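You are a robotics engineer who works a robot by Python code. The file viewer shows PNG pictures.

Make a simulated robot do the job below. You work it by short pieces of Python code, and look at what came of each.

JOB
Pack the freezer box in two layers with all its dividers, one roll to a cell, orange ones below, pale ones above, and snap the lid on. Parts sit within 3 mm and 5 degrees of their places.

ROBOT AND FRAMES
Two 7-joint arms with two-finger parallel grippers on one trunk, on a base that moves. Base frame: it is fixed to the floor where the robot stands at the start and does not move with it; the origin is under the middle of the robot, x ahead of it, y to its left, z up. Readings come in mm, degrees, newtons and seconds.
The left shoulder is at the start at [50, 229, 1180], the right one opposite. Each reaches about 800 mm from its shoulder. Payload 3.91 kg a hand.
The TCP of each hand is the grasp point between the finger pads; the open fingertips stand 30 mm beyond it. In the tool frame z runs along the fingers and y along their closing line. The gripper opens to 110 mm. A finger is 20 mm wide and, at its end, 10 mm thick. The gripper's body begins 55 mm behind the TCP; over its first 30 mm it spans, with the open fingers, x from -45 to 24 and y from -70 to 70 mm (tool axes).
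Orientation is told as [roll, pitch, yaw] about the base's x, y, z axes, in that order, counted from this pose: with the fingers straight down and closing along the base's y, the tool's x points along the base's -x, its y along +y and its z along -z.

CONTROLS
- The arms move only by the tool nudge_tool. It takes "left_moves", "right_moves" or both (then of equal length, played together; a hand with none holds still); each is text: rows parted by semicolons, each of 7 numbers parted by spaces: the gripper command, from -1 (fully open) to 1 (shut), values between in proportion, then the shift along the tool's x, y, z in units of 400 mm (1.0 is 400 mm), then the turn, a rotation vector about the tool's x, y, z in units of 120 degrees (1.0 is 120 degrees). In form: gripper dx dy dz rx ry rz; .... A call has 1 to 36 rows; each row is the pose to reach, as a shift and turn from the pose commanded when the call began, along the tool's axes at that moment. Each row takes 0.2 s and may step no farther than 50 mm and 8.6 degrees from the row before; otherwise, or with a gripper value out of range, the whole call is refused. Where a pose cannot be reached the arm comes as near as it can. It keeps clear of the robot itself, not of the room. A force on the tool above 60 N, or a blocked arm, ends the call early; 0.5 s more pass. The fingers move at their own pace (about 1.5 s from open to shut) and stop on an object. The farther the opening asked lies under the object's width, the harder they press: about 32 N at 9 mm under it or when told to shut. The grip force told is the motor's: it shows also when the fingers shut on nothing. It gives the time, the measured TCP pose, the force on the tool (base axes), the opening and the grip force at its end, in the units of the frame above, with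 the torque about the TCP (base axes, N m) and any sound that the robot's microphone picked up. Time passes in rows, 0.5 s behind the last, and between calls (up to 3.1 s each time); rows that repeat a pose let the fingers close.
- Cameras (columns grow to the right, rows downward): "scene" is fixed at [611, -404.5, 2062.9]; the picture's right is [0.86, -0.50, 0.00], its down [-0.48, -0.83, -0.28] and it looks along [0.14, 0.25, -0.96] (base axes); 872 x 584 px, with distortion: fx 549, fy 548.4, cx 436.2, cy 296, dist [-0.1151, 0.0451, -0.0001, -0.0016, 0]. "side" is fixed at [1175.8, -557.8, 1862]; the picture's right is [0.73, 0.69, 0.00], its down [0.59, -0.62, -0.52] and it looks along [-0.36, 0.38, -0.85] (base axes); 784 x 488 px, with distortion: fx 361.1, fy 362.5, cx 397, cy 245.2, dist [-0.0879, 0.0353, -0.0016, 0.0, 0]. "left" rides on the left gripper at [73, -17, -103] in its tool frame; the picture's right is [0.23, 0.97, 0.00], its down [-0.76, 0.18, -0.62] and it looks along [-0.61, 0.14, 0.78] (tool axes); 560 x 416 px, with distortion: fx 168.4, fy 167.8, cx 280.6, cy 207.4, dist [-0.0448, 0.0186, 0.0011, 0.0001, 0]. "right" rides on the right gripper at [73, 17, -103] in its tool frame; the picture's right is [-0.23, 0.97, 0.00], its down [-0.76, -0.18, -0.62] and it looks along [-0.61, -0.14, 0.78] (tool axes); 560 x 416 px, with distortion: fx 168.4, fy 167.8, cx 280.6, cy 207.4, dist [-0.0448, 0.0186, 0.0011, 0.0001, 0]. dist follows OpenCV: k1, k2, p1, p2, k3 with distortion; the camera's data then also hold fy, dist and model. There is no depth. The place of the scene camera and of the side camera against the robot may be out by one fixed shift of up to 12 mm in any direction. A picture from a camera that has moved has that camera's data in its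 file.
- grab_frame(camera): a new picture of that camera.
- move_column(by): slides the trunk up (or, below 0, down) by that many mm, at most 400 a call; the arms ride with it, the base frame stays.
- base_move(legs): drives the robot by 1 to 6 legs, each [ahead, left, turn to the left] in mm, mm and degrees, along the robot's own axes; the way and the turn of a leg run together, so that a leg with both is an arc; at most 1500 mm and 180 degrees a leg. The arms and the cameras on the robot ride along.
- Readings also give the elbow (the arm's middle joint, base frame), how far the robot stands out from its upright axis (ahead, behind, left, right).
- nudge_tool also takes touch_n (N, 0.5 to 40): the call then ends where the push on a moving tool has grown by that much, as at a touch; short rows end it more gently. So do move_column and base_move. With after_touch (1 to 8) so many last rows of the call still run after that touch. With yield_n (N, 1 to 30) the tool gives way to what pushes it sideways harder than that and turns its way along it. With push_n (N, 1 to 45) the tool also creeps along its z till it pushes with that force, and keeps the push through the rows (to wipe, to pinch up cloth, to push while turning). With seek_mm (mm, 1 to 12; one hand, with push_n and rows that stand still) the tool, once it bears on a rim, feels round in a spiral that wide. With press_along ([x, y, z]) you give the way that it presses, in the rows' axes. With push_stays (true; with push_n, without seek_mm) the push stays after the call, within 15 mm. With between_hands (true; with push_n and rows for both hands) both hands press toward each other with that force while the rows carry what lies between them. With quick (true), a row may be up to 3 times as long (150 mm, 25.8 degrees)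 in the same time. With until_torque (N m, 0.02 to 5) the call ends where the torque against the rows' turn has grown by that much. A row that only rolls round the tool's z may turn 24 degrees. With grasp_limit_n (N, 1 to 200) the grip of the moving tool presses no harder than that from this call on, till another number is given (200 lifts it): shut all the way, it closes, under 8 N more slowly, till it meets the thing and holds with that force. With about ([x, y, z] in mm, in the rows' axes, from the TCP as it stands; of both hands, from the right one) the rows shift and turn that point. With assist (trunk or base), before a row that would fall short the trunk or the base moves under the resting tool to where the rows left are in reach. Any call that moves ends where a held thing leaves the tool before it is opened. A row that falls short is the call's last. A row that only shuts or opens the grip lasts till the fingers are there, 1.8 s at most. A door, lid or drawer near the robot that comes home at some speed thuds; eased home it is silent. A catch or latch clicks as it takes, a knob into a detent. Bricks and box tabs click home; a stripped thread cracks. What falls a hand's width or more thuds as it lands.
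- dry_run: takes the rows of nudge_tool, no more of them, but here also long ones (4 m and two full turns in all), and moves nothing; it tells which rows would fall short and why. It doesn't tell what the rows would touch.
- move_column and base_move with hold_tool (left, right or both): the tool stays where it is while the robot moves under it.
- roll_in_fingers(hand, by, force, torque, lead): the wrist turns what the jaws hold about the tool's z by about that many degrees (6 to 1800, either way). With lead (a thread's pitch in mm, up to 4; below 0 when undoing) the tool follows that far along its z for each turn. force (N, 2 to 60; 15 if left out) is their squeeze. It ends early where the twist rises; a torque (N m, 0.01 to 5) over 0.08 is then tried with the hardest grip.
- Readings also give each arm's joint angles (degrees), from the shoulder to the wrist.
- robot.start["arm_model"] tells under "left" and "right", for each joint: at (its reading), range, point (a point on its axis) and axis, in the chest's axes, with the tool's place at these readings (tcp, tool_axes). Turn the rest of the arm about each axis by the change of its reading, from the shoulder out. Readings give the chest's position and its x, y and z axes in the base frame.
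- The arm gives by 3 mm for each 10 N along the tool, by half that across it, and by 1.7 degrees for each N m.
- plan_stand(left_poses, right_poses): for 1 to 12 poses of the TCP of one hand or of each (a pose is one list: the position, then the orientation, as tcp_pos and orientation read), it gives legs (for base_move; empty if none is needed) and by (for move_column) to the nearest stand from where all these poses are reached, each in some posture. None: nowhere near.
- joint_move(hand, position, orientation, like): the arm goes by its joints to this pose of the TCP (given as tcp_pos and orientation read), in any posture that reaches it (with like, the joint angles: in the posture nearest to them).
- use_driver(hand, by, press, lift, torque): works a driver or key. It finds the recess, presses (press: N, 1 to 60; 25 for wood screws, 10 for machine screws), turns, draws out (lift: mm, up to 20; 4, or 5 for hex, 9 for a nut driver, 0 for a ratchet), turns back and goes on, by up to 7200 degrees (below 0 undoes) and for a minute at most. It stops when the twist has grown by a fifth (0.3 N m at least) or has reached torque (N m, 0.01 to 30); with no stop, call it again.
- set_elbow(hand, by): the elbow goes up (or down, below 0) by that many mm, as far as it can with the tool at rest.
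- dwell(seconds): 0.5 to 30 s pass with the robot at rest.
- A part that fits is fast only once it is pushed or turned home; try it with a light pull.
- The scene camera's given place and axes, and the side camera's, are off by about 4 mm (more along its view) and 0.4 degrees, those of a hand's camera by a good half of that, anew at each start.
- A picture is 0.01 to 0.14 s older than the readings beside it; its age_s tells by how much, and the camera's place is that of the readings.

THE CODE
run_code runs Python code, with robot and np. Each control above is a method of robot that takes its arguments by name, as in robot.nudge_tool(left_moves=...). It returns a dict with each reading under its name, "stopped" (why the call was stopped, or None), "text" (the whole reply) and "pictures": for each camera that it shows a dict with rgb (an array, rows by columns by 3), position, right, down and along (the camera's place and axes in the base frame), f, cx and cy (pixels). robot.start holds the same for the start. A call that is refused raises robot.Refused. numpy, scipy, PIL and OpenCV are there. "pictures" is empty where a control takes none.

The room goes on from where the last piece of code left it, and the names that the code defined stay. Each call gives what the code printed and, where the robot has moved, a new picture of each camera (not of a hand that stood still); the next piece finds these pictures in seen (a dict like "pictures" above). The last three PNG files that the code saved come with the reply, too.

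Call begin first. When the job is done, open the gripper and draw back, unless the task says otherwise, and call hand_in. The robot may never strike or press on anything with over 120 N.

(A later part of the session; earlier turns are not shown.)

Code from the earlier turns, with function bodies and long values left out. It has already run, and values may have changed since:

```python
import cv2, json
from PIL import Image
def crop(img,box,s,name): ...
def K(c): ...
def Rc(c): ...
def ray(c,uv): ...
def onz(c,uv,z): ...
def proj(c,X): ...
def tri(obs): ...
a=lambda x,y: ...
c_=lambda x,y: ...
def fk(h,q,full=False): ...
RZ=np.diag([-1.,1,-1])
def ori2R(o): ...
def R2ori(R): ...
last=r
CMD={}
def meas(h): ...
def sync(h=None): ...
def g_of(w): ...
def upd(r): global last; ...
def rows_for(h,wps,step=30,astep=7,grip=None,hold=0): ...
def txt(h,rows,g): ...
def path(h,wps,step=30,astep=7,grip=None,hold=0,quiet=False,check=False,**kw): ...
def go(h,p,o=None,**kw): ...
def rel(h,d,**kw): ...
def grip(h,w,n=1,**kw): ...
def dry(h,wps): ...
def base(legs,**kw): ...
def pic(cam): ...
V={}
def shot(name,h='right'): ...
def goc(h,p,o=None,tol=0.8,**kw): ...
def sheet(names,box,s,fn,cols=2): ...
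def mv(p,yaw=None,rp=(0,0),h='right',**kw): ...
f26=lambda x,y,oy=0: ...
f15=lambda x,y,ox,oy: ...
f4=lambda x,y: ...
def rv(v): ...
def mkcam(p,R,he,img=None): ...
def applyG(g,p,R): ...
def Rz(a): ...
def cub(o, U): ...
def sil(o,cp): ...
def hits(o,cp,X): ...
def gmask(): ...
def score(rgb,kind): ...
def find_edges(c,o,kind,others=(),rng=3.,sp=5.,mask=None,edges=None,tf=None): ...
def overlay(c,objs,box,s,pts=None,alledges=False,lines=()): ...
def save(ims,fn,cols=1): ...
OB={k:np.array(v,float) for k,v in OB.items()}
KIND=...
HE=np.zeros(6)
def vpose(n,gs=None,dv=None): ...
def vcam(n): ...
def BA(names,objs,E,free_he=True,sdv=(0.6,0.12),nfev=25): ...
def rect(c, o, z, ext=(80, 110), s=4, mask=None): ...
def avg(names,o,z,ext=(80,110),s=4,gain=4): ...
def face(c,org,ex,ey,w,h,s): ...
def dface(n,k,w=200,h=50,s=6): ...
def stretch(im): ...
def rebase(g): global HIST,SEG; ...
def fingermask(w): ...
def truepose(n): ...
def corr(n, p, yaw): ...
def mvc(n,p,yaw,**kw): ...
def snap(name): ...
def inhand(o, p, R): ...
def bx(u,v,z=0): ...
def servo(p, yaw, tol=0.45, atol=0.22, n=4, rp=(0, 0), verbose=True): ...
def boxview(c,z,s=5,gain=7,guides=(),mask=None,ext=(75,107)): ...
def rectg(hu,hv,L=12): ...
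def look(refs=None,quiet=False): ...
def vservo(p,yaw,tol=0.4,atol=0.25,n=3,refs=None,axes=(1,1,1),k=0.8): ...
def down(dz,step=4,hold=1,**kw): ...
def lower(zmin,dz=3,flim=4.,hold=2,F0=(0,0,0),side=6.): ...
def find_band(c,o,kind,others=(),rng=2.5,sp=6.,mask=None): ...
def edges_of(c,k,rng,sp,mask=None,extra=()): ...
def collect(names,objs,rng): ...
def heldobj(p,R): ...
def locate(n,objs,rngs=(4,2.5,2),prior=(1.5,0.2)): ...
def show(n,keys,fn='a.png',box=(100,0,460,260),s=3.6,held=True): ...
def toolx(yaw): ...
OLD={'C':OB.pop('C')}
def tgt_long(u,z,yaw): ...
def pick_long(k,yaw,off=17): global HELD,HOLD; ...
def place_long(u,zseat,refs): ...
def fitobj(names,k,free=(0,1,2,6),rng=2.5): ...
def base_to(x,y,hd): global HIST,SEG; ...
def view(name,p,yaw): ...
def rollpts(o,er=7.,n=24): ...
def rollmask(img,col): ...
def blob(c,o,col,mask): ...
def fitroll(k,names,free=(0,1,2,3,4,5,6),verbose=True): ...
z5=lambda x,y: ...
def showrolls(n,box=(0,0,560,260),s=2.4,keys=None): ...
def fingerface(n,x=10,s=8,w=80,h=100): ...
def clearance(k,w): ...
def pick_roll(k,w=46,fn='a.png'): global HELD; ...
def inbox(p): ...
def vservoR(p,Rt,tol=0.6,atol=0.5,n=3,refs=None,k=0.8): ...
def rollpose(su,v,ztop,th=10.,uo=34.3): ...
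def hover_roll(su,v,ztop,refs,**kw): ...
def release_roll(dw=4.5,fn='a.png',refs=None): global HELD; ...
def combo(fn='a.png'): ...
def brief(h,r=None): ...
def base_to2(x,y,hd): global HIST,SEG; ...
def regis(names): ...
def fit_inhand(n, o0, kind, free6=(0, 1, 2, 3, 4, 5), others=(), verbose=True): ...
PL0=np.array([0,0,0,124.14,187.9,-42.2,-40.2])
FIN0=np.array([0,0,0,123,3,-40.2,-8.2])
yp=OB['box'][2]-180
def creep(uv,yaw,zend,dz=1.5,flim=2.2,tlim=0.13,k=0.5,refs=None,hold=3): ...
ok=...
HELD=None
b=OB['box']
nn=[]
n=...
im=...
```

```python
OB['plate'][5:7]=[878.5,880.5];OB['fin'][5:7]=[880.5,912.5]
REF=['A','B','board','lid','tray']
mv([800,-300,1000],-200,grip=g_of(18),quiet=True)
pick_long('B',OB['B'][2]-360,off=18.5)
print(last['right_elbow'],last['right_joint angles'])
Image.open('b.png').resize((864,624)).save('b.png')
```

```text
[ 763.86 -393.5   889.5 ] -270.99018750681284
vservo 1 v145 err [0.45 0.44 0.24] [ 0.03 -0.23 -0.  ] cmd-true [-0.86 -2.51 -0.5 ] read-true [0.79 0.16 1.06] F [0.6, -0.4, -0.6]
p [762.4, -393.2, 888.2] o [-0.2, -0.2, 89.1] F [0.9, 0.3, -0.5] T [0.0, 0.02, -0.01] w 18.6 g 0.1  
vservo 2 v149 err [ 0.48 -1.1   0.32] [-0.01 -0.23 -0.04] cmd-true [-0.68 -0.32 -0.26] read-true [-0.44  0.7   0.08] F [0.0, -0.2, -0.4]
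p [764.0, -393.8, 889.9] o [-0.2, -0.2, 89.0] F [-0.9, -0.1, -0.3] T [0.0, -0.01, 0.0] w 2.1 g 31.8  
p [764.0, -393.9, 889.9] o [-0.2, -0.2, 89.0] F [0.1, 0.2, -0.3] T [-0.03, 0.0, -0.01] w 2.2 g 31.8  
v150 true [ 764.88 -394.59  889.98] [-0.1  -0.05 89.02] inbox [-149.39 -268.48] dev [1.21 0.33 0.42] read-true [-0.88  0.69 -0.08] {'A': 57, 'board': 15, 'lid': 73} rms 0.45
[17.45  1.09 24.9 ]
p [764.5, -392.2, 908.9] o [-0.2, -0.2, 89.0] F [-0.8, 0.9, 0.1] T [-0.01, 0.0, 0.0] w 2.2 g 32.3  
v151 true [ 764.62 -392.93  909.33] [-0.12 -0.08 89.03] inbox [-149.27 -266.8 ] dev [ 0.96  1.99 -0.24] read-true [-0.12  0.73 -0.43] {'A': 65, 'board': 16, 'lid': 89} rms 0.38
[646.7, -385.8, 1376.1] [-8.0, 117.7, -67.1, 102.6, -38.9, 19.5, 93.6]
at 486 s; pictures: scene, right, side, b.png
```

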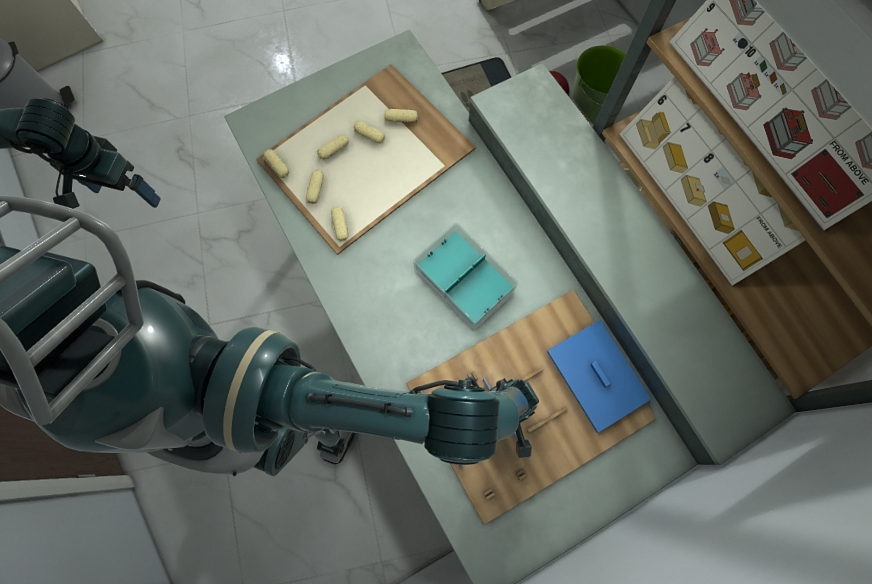

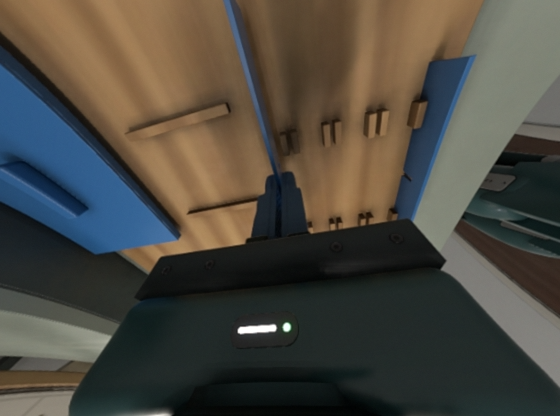

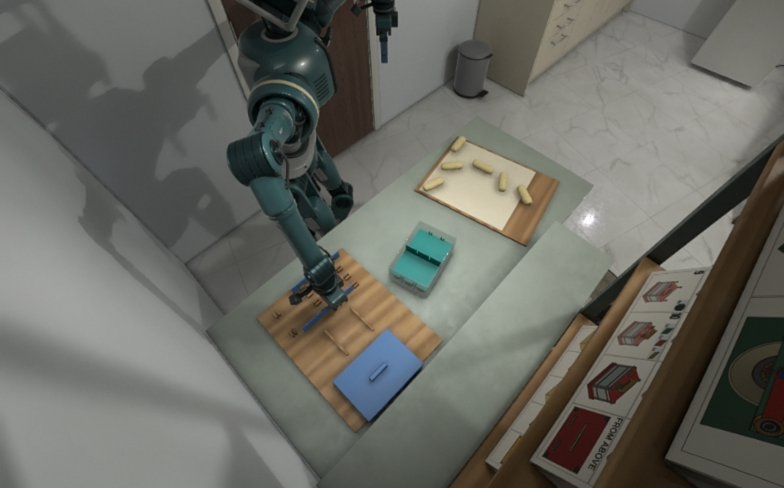

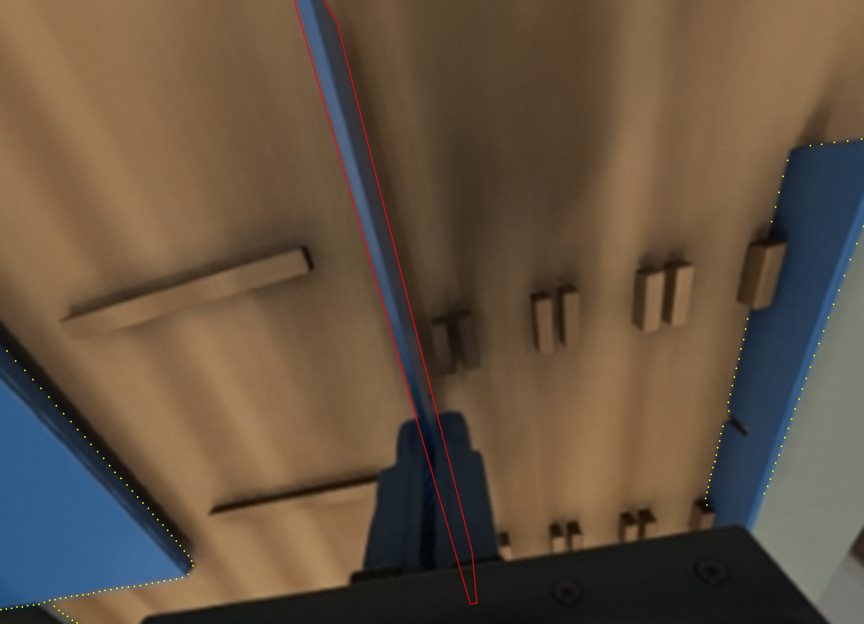

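```python
UREF=['rimin','plate']
yb2=OB['box'][2]-270
go('right',[*CMD['right'][0][:2],1000],step=20,quiet=True)
uv=(21.5+0.6,0.2+HELD[0][0][0])
mv(bx(*uv,1000),yb2,step=20,quiet=True)
mv(bx(*uv,966),yb2,step=10,hold=2,quiet=True)
n=vservo(bx(*uv,964),yb2,tol=0.5,n=3,refs=UREF);print(last['right_elbow'],last['right_joint angles'])
def endview(n,s=9):
    c=mkcam(np.zeros(3),RZ,HE,V[n]['rgb']);h=heldobj(np.zeros(3),RZ)
    return [overlay(c,h,(205,0,275,50),s),overlay(c,[],(250,145,320,195),s,lines=[([-HELD[0][0][0]+d,1.5,-HELD[0][0][2]-16],[-HELD[0][0][0]+d,6,-HELD[0][0][2]-16]) for d in(-3,3)])]
save(endview(n),'a.png',2);show(n,UREF+['fin'],'b.png',s=2.5)
```

```text
vservo 3 v155 err [ 0.8  -0.34  0.33] [-0.14  0.03 -0.1 ] cmd-true [-1.25 -0.84 -0.04] read-true [-0.37 -0.03 -0.63] F [-0.1, 0.5, 0.0]
[714.0, -221.1, 1369.5] [-53.0, 135.6, 4.9, 87.9, -46.9, 42.2, 124.8]
at 495 s; pictures: scene, right, side, a.png, b.png
```

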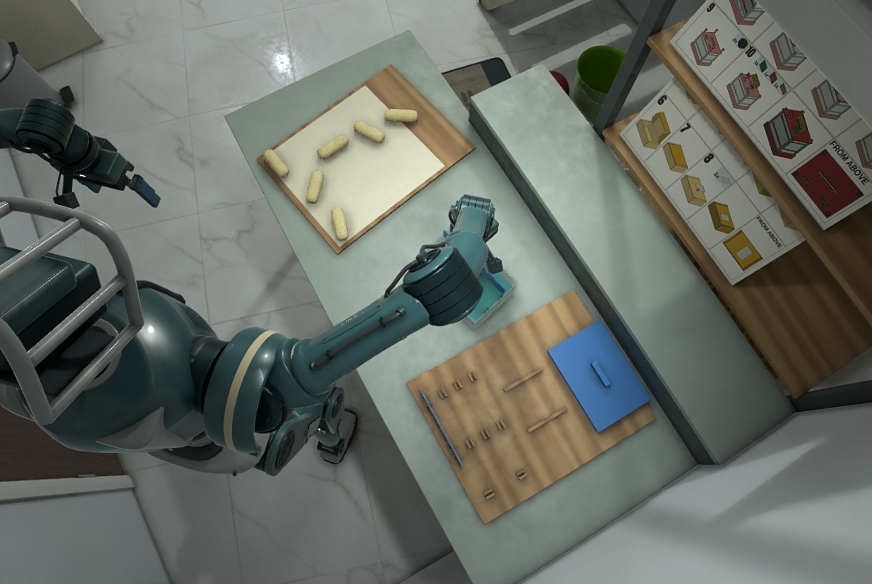

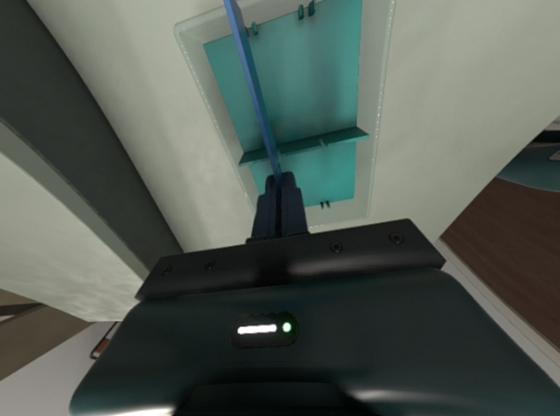

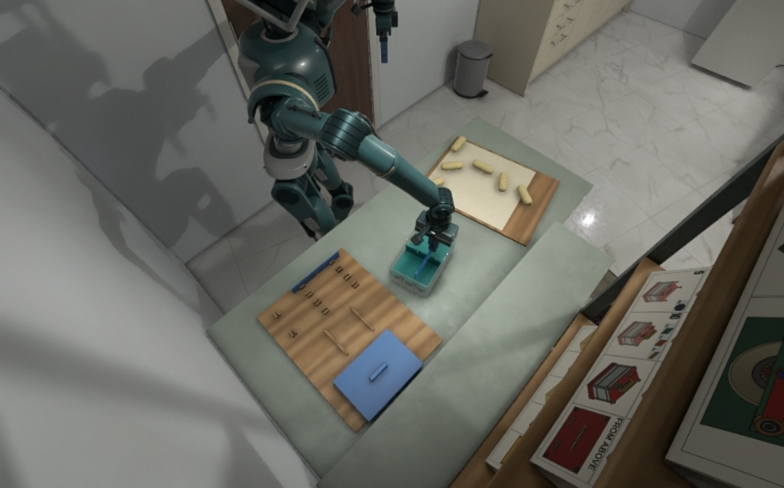

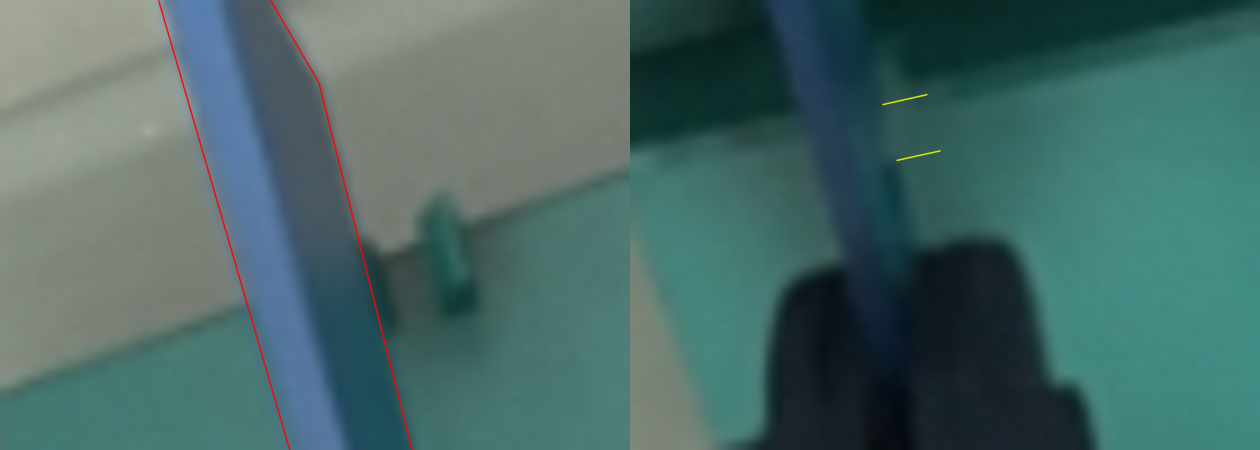

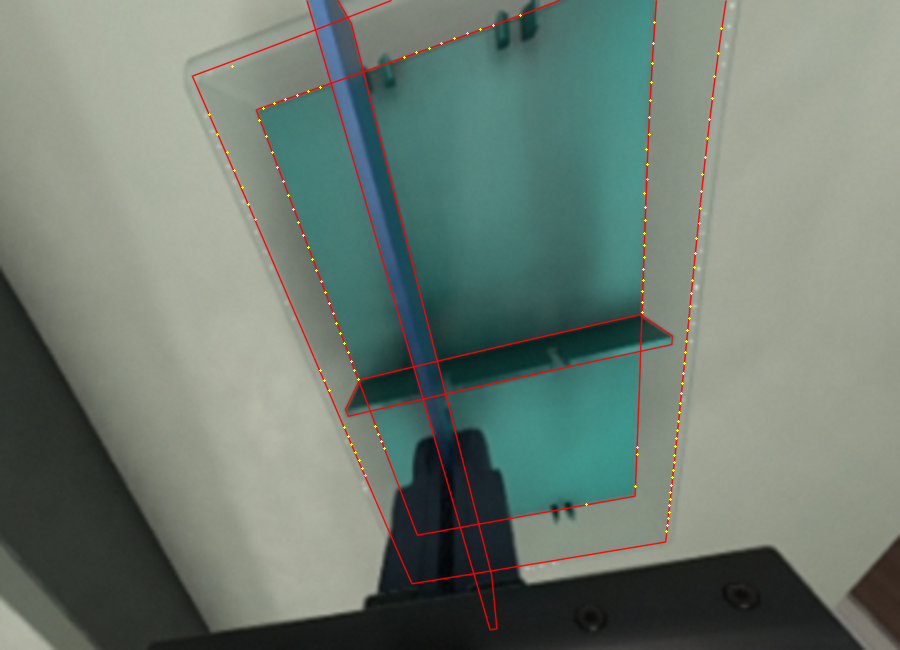

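```python
ok=creep(uv,yb2,945,dz=2.5,flim=2.5,tlim=0.16,refs=UREF,hold=2)
if ok: ok=creep(uv,yb2,927,dz=4,flim=2.5,tlim=0.16,refs=UREF,hold=2,k=0.3)
if ok: ok=creep(uv,yb2,916,dz=1.5,flim=3.5,tlim=0.25,refs=UREF,hold=2,k=0.2)
n,p,R=look(UREF);show(n,UREF+['fin'],'b.png',s=2.5)
```

```text
cmdz 961.8 true [ 22.1   17.85 961.7 ] [  0.07   0.11 102.88] Fbox [-0.43 -0.52 -0.5 ] Tbox [-0.01 -0.02  0.  ]  
cmdz 959.3 true [ 22.22  17.94 959.62] [  0.08   0.12 102.91] Fbox [-0.16 -0.68 -0.1 ] Tbox [0.03 0.02 0.  ]  
cmdz 956.8 true [ 22.08  17.83 957.09] [  0.08   0.14 102.9 ] Fbox [ 0.3  -0.48  0.  ] Tbox [-0.   -0.02  0.01]  
cmdz 954.3 true [ 22.    17.76 954.89] [  0.07   0.13 102.9 ] Fbox [ 0.01  0.51 -1.  ] Tbox [-0.01  0.    0.01]  
cmdz 951.8 true [ 22.15  17.76 952.44] [  0.09   0.13 102.91] Fbox [ 0.44 -0.31 -0.8 ] Tbox [-0.02 -0.01 -0.01]  
cmdz 949.3 true [ 22.06  17.64 949.74] [  0.07   0.13 102.87] Fbox [ 0.2  -0.46 -0.6 ] Tbox [-0.   -0.01 -0.03]  
cmdz 946.8 true [ 21.93  17.63 947.33] [ -0.2   -0.16 102.91] Fbox [0.36 0.22 0.9 ] Tbox [0.03 0.02 0.  ]  
cmdz 944.3 true [ 21.25  16.72 944.15] [ -0.28  -0.18 102.96] Fbox [-0.14 -0.17  0.3 ] Tbox [0.01 0.01 0.  ]  
cmdz 940.3 true [ 22.43  17.54 940.46] [ -0.22  -0.18 102.94] Fbox [-0.22  1.28 -0.5 ] Tbox [ 0.01 -0.   -0.03]  
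cmdz 936.3 true [ 21.64  17.91 936.33] [ -0.26  -0.18 102.95] Fbox [ 1.15  0.55 -0.6 ] Tbox [-0.01  0.02  0.  ]  
cmdz 932.3 true [ 22.26  17.25 932.6 ] [ -0.26  -0.19 102.94] Fbox [ 0.37 -0.6  -0.8 ] Tbox [0.   0.01 0.  ]  
cmdz 928.3 true [ 22.31  17.4  927.9 ] [ -0.25  -0.18 102.92] Fbox [ 0.39 -0.09  0.5 ] Tbox [ 0.01 -0.03  0.  ]  
cmdz 924.3 true [ 22.28  17.25 925.12] [ -0.23  -0.2  102.95] Fbox [ 1.35  0.51 -0.3 ] Tbox [ 0.02 -0.01  0.02]  
cmdz 922.8 true [ 22.33  17.35 923.2 ] [ -0.24  -0.19 102.94] Fbox [0.01 0.51 0.4 ] Tbox [-0.02  0.03  0.03]  
cmdz 921.3 true [ 22.42  17.51 922.63] [ -0.23  -0.1  102.94] Fbox [0.52 0.91 2.  ] Tbox [-0.04  0.02  0.  ]  
cmdz 919.8 true [ 22.53  17.49 922.5 ] [ -0.21  -0.09 102.92] Fbox [-0.86 -0.62  7.4 ] Tbox [-0.03  0.05  0.06]  
v175 true [868.15 -77.29 922.52] [ -0.2   -0.1  102.94] inbox [22.55 17.48] dev [1.25 0.8  2.72] read-true [-0.35  0.29  0.18] {'rimin': 58, 'plate': 44} rms 0.43
at 507 s; pictures: scene, right, side, b.png
```

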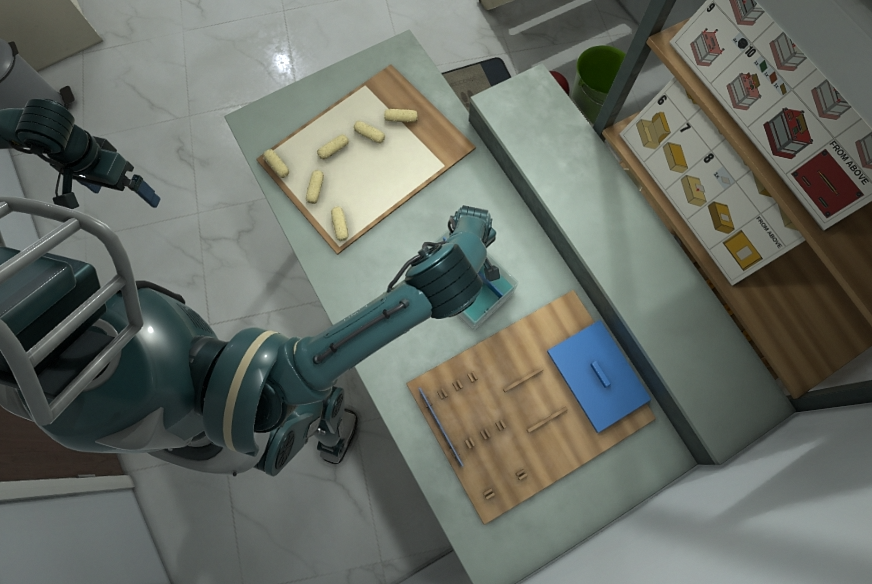

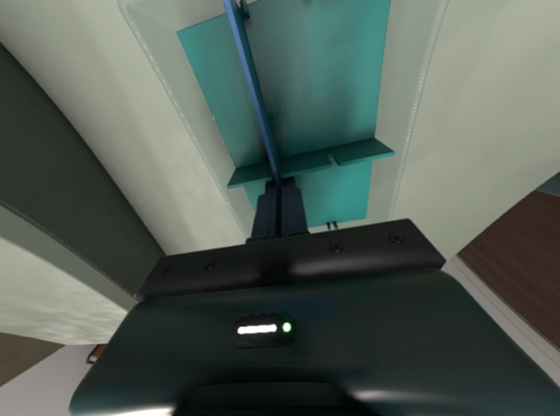

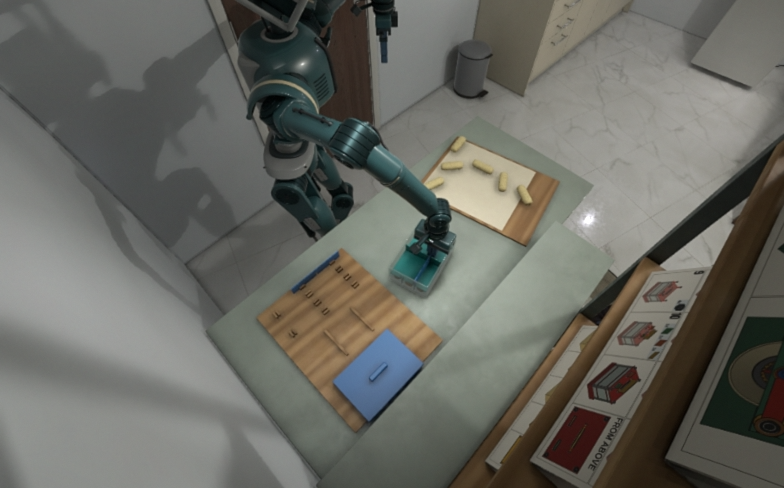

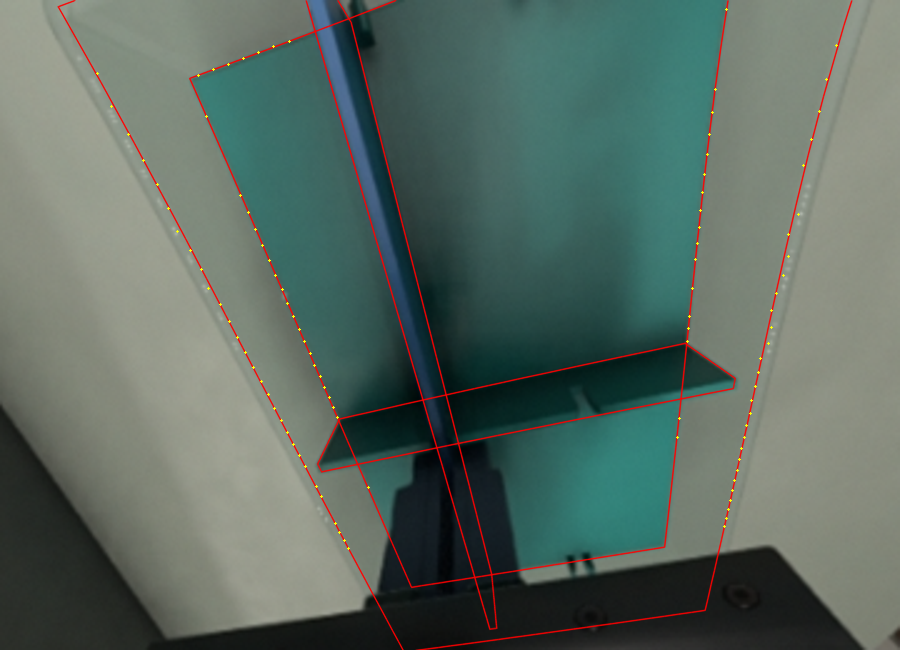

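```python
down(-2.2,quiet=True)
grip('right',16)
down(-35,step=10,quiet=True);down(-45,step=20,hold=2,quiet=True)
HELD=None
OB['U1']=np.array([*bx(22.1,0.2)[:2],OB['box'][2]+90,185.7,3,880.7,912.7]);KIND['U1']='blue'
mv([820,-250,1000],-170,quiet=True)
print(last['right_elbow'],last['right_joint angles'])
r=upd(robot.set_elbow(hand='right',by=-130));brief('right');print(last['right_elbow'],last['right_joint angles'],CMD['right'][0])
dry('right',[([700,-380,990],[0,0,-120]),([637,-373,990],[0,0,-91]),([637,-373,889],[0,0,-91])])
```

```text
p [867.4, -77.1, 922.2] o [-0.2, -0.1, 102.9] F [-1.0, 0.1, 0.2] T [0.02, -0.01, 0.0] w 16.1 g 0.2  
[639.0, -390.4, 1382.2] [0.2, 117.3, -38.3, 106.4, -67.8, 49.2, 33.1]
p [820.7, -248.7, 999.2] o [0.1, -0.1, -170.1] F [0.5, -0.1, 0.8] T [0.01, 0.03, 0.03] w 16.1 g 0.1  
[611.2, -457.1, 1255.4] [78.6, 102.7, -91.2, 106.5, -91.1, 77.7, 38.6] [ 820. -250. 1000.]
every row is in reach
at 516 s; pictures: scene, right, side
```

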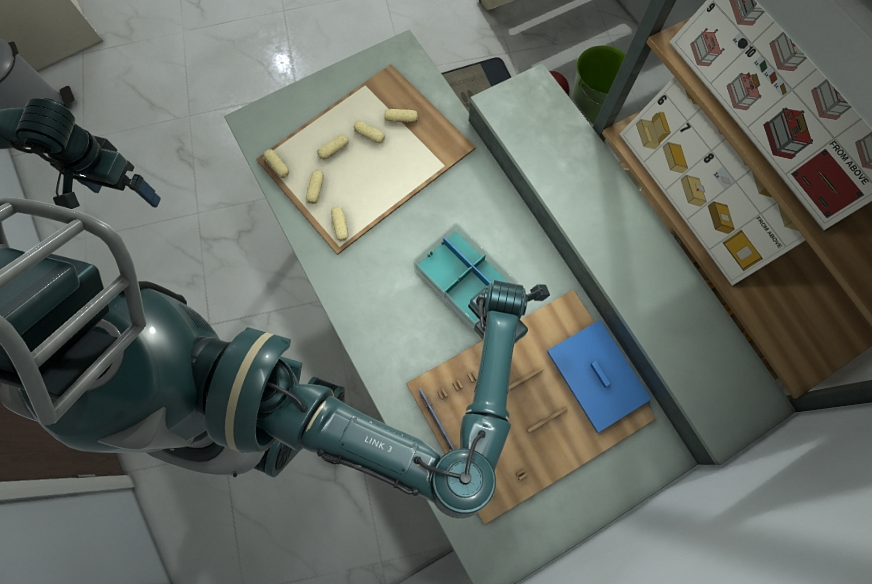

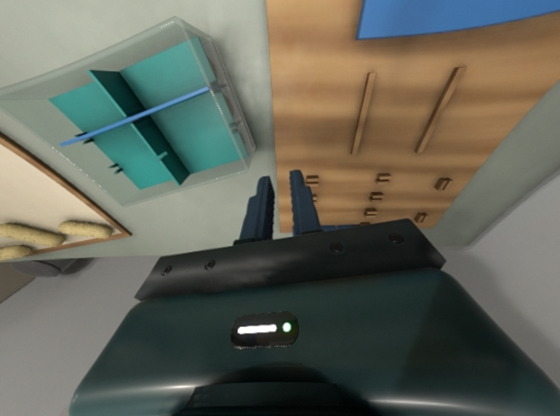

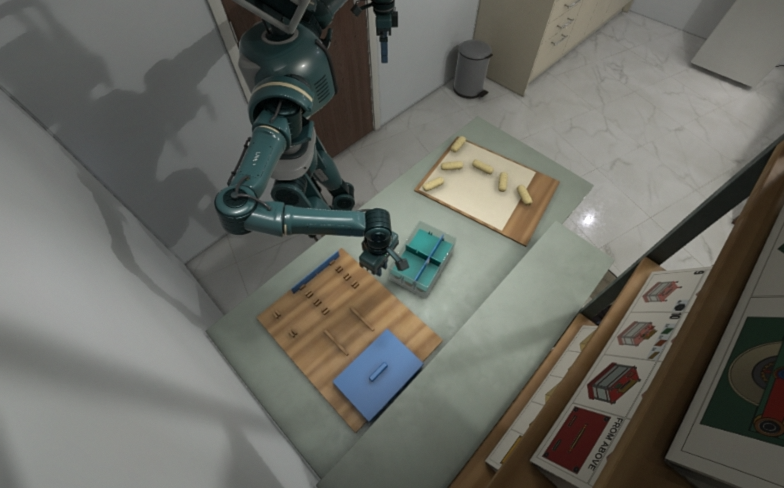

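```python
mv([720,-370,995],-120,quiet=True)
pick_long('A',OB['A'][2]-180,off=17)
print(last['right_elbow'],last['right_joint angles'])
go('right',[*CMD['right'][0][:2],950],step=15,quiet=True)
mv([700,-340,1000],-85,step=20,quiet=True)
yb=OB['box'][2]-90
uv=(-21.5+0.6,0.1-HELD[0][0][0])
mv(bx(*uv,1000),yb,step=20,quiet=True)
mv(bx(*uv,967),yb,step=10,hold=2,quiet=True)
UREF=['rimin','plate','board']
n=vservo(bx(*uv,964),yb,tol=0.5,n=3,refs=UREF)
save(endview(n),'a.png',2);show(n,UREF+['fin','U1'],'b.png',s=2.5)
```

```text
[ 636.83 -373.32  889.5 ] -91.05350601075797
vservo 0 v176 err [ 0.64  0.51 -0.64] [ 0.08 -0.03 -0.11] cmd-true [-0.64 -0.51  0.64] read-true [1.23 0.71 0.54] F [0.2, -0.2, 0.0]
p [636.5, -371.5, 888.8] o [-0.1, 0.1, -91.1] F [-0.2, 1.0, 0.5] T [0.06, 0.02, 0.02] w 18.3 g 0.1  
vservo 1 v179 err [ 0.32  0.2  -0.52] [ 0.03 -0.05 -0.06] cmd-true [-0.55 -0.5   1.06] read-true [-0.65  1.53  0.02] F [-0.1, 0.1, -0.6]
p [636.4, -371.6, 889.0] o [-0.1, 0.1, -91.1] F [-0.7, 0.3, -0.2] T [0.0, 0.03, -0.01] w 2.1 g 31.9  
p [636.4, -371.6, 889.0] o [-0.1, 0.1, -91.1] F [-0.4, 0.3, -0.2] T [-0.01, -0.01, 0.02] w 2.1 g 32.1  
v180 true [ 637.35 -373.07  889.45] [ -0.06   0.04 -91.15] inbox [-268.82 -218.84] dev [ 0.74  0.56 -0.59] read-true [-0.95  1.47 -0.45] {'board': 54, 'lid': 12} rms 0.32
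[16.72 -0.51 25.11]
p [637.8, -373.1, 910.4] o [-0.1, 0.1, -91.1] F [-0.9, 0.0, 0.2] T [0.02, 0.01, -0.03] w 2.1 g 32.6  
v181 true [ 637.7  -373.73  910.49] [ -0.07   0.07 -91.14] inbox [-268.63 -219.57] dev [ 1.09 -0.1   0.45] read-true [ 0.1   0.63 -0.09] {'board': 64, 'lid': 26} rms 0.25
[461.9, -504.1, 1307.6] [69.1, 133.1, -117.4, 127.9, -106.6, 47.9, -46.7]
vservo 2 v184 err [ 0.04  0.49 -0.35] [-0.05 -0.04 -0.14] cmd-true [-0.92 -0.79  0.63] read-true [0.39 1.7  0.05] F [-0.7, 0.0, -0.4]
at 535 s; pictures: scene, right, side, a.png, b.png
```

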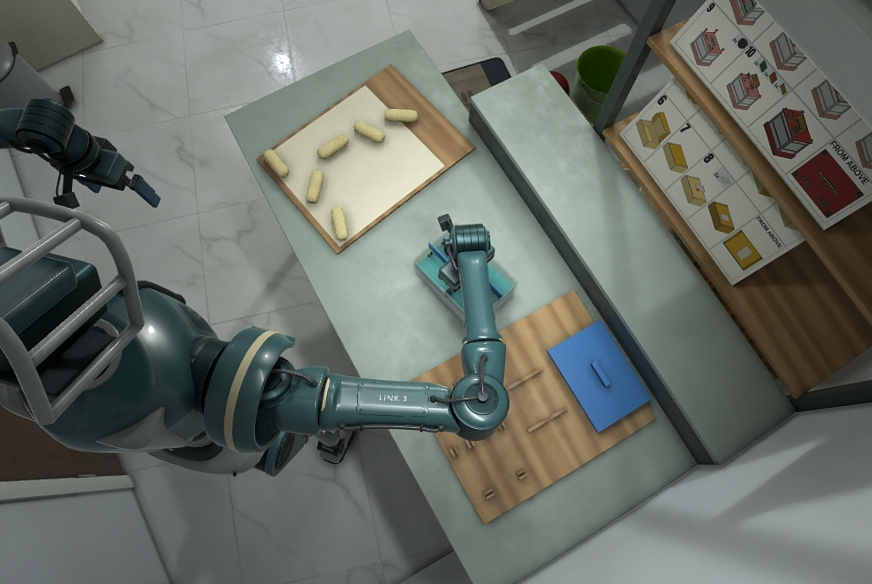

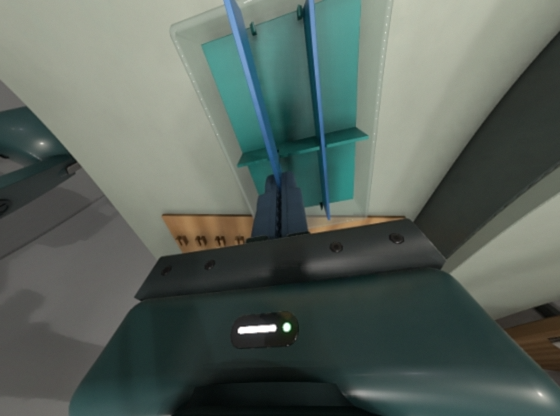

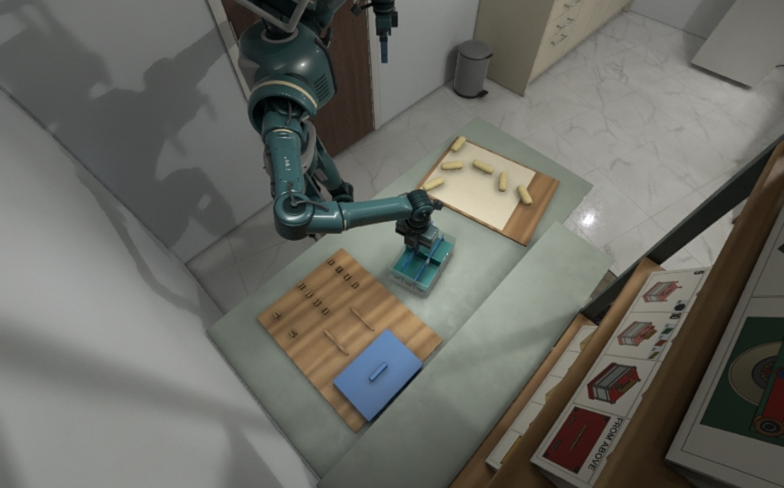

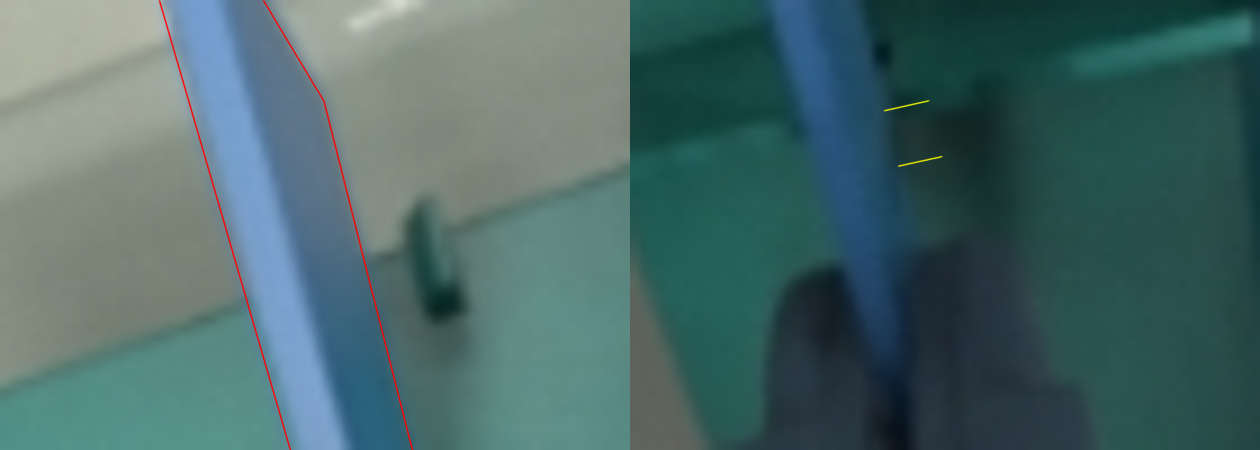

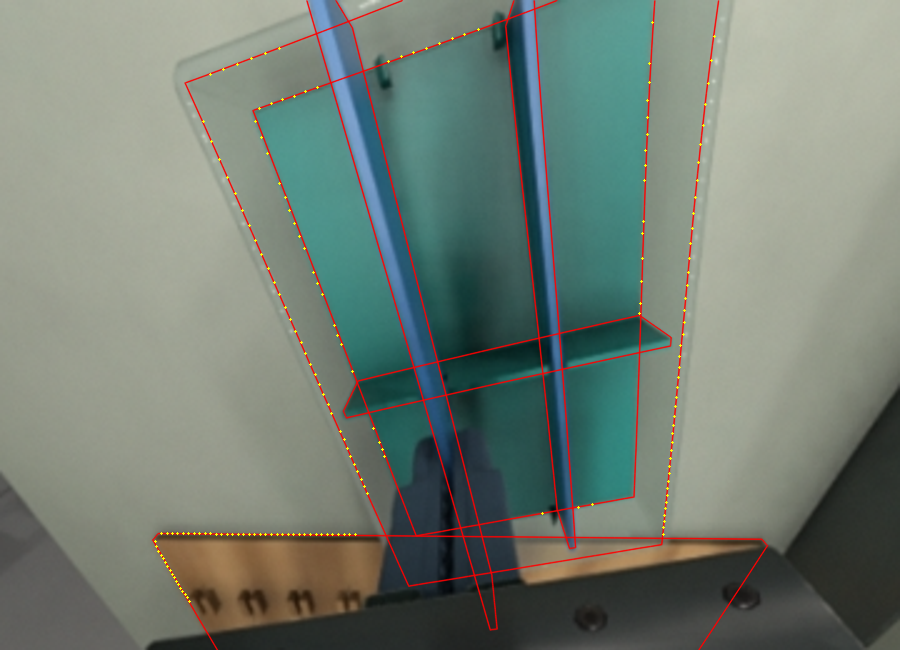

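```python
uv=(uv[0],uv[1]-0.4)
ok=creep(uv,yb,945,dz=2.5,flim=2.5,tlim=0.16,refs=UREF,hold=2)
if ok: ok=creep(uv,yb,927,dz=4,flim=2.5,tlim=0.16,refs=UREF,hold=2,k=0.3)
if ok: ok=creep(uv,yb,916,dz=1.5,flim=3.5,tlim=0.25,refs=UREF,hold=2,k=0.2)
n,p,R=look(UREF)
```

```text
cmdz 961.8 true [-20.63 -16.18 962.38] [ -0.    -0.05 -77.16] Fbox [-0.59  0.55 -0.6 ] Tbox [ 0.01 -0.02  0.  ]  
cmdz 959.3 true [-21.62 -17.13 959.71] [ -0.01  -0.04 -77.15] Fbox [ 0.16  0.68 -0.2 ] Tbox [-0.02 -0.01 -0.02]  
cmdz 956.8 true [-21.12 -17.8  957.18] [ -0.02  -0.05 -77.15] Fbox [-0.43 -0.52  0.4 ] Tbox [ 0.02  0.03 -0.01]  
cmdz 954.3 true [-20.49 -16.78 953.89] [ -0.01  -0.07 -77.13] Fbox [-0.45  0.72 -1.  ] Tbox [-0.03 -0.    0.  ]  
cmdz 951.8 true [-20.43 -16.82 951.82] [ -0.    -0.07 -77.14] Fbox [-0.38 -0.32 -0.9 ] Tbox [-0.01  0.05 -0.01]  
cmdz 949.3 true [-21.12 -17.62 948.76] [ -0.02  -0.05 -77.13] Fbox [-0.25  0.26  0.4 ] Tbox [-0.   -0.02 -0.01]  
cmdz 946.8 true [-21.12 -17.59 946.19] [ -0.03  -0.04 -77.13] Fbox [ 0.13 -0.34  0.9 ] Tbox [ 0.01 -0.   -0.01]  
cmdz 944.3 true [-21.26 -17.59 943.98] [ -0.03  -0.04 -77.11] Fbox [-0.98 -0.7  -0.3 ] Tbox [-0.05  0.01  0.02]  
cmdz 940.3 true [-20.47 -16.75 940.4 ] [ -0.06  -0.12 -77.19] Fbox [-0.73 -0.04  0.6 ] Tbox [-0.04  0.01  0.  ]  
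cmdz 936.3 true [-21.68 -16.56 936.35] [ -0.02  -0.04 -77.14] Fbox [-0.5  -1.73 -0.6 ] Tbox [-0.01 -0.02 -0.01]  
cmdz 932.3 true [-21.65 -16.64 932.66] [ -0.02  -0.04 -77.13] Fbox [-0.03  0.31  0.  ] Tbox [-0.01  0.02  0.02]  
cmdz 928.3 true [-20.92 -16.39 928.42] [ -0.01  -0.01 -77.17] Fbox [ 0.57 -0.64  0.1 ] Tbox [0.01 0.04 0.  ]  
cmdz 924.3 true [-21.16 -16.97 923.61] [ -0.04  -0.06 -77.14] Fbox [ 0.11 -0.85  0.1 ] Tbox [ 0.01 -0.    0.02]  
cmdz 922.8 true [-21.15 -16.97 922.75] [ -0.01  -0.02 -77.14] Fbox [-0.49 -0.81  0.6 ] Tbox [ 0.   -0.03  0.01]  
cmdz 921.3 true [-21.15 -16.96 922.58] [ -0.     0.06 -77.16] Fbox [-0.09 -0.39  2.1 ] Tbox [ 0.1  -0.03  0.  ]  
cmdz 919.8 true [-21.18 -16.88 922.45] [  0.04   0.03 -77.15] Fbox [-0.19 -0.37  4.2 ] Tbox [ 0.01 -0.01 -0.01]  
v204 true [ 833.21 -120.58  922.37] [  0.03   0.02 -77.12] inbox [-21.22 -16.84] dev [-0.07  0.28  2.59] read-true [ 0.39 -0.02 -0.07] {'rimin': 63, 'plate': 28, 'board': 45} rms 0.48
at 547 s; pictures: scene, right, side
```

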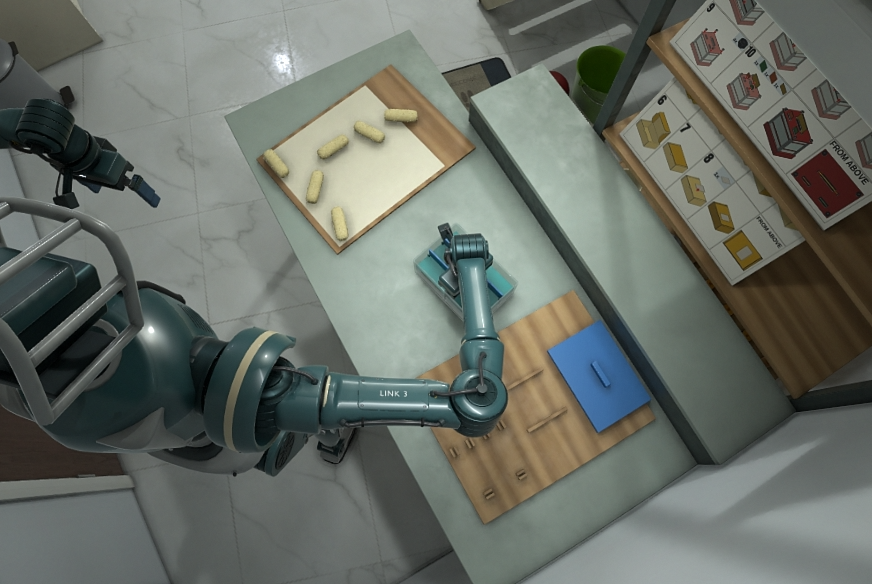

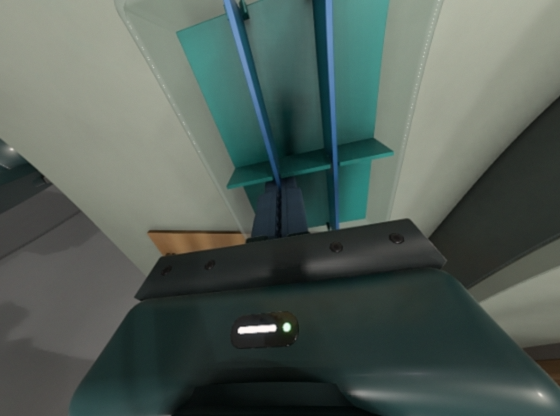

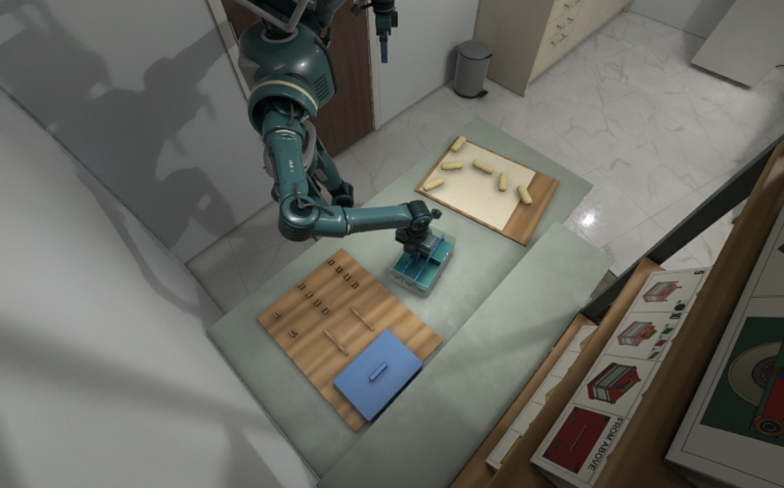

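```python
down(-2.2,quiet=True)
grip('right',16)
down(-35,step=10,quiet=True);down(-40,step=20,hold=2,quiet=True)
HELD=None
OB['U2']=np.array([*bx(-21.0,0.2)[:2],OB['box'][2]+90,185.7,3,880.7,912.7]);KIND['U2']='blue'
grip('right',80)
nn=[]
for i,(p,yaw) in enumerate([(bx(0,-20,995),-77),(bx(25,0,995),10),(bx(-25,0,995),-167)]):
    mv(p,yaw,hold=2,quiet=True);n,_,_=look(['rimin','board','tray','lid']);nn.append(n)
def topfit(names,k):
    # use only the top face's long edges: bright top against darker sides
    return fitobj(names,k)
for k in['plate','U1','U2']: fitobj(nn,k)
save([overlay(vcam(n),[OB[k] for k in['plate','fin','U1','U2']],(110,0,450,240),2.5) for n in nn[:2]],'a.png',2)
mv([800,-100,1030],-120,quiet=True)
base_to(235,235,60)
```

```text
p [833.9, -119.5, 921.0] o [0.0, 0.2, -76.9] F [-0.4, 0.3, -0.1] T [0.01, -0.01, -0.01] w 16.3 g 0.0  
p [834.7, -119.5, 998.7] o [0.1, 0.1, -77.0] F [-0.7, -0.4, -0.5] T [0.02, -0.02, -0.06] w 80.0 g 0.0  
v205 true [ 853.93 -119.88  995.13] [  0.08   0.07 -76.84] inbox [ -0.88 -20.82] dev [-0.67 -0.99  0.13] read-true [-0.73  1.48 -0.93] {'rimin': 76, 'board': 46} rms 0.33
v206 true [875.26 -93.53 994.98] [0.02 0.3  9.93] inbox [25.84  0.06] dev [ 0.8   0.25 -0.02] read-true [0.94 0.43 0.12] {'rimin': 100, 'board': 40, 'tray': 113, 'lid': 127} rms 0.39
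v207 true [ 826.26 -105.17  995.37] [  -0.13   -0.05 -167.03] inbox [-24.53  -0.26] dev [ 0.52 -0.15  0.37] read-true [0.64 0.47 0.73] {'rimin': 103, 'board': 85, 'tray': 176, 'lid': 17} rms 0.35
plate [850.53 -99.02  12.88 124.14 187.9  878.83 880.83] inbox [0.51 0.27] n 290
U1 [871.77 -94.82 102.95 185.7    3.   880.09 912.09] inbox [22.14 -0.41] n 51
U2 [ 829.6  -104.03  103.1   185.7     3.    880.88  912.88] inbox [-21.02   0.09] n 51
44.69209183115568 [[218.3146611764609, 218.5410000787199, 0.0], [0, 0, 15.307908168844321]]
None [232.0, 230.3, 60.0] [232.9, 230.0, 1249.4] [488.0, 295.0, 509.0, 595.0]
p [785.8, 357.4, 1030.9] o [0.1, -0.1, -104.8] F [-0.4, -0.6, 0.3] T [0.0, -0.01, 0.01] w 80.0 g 0.1
at 567 s; pictures: scene, right, left, side, a.png
```

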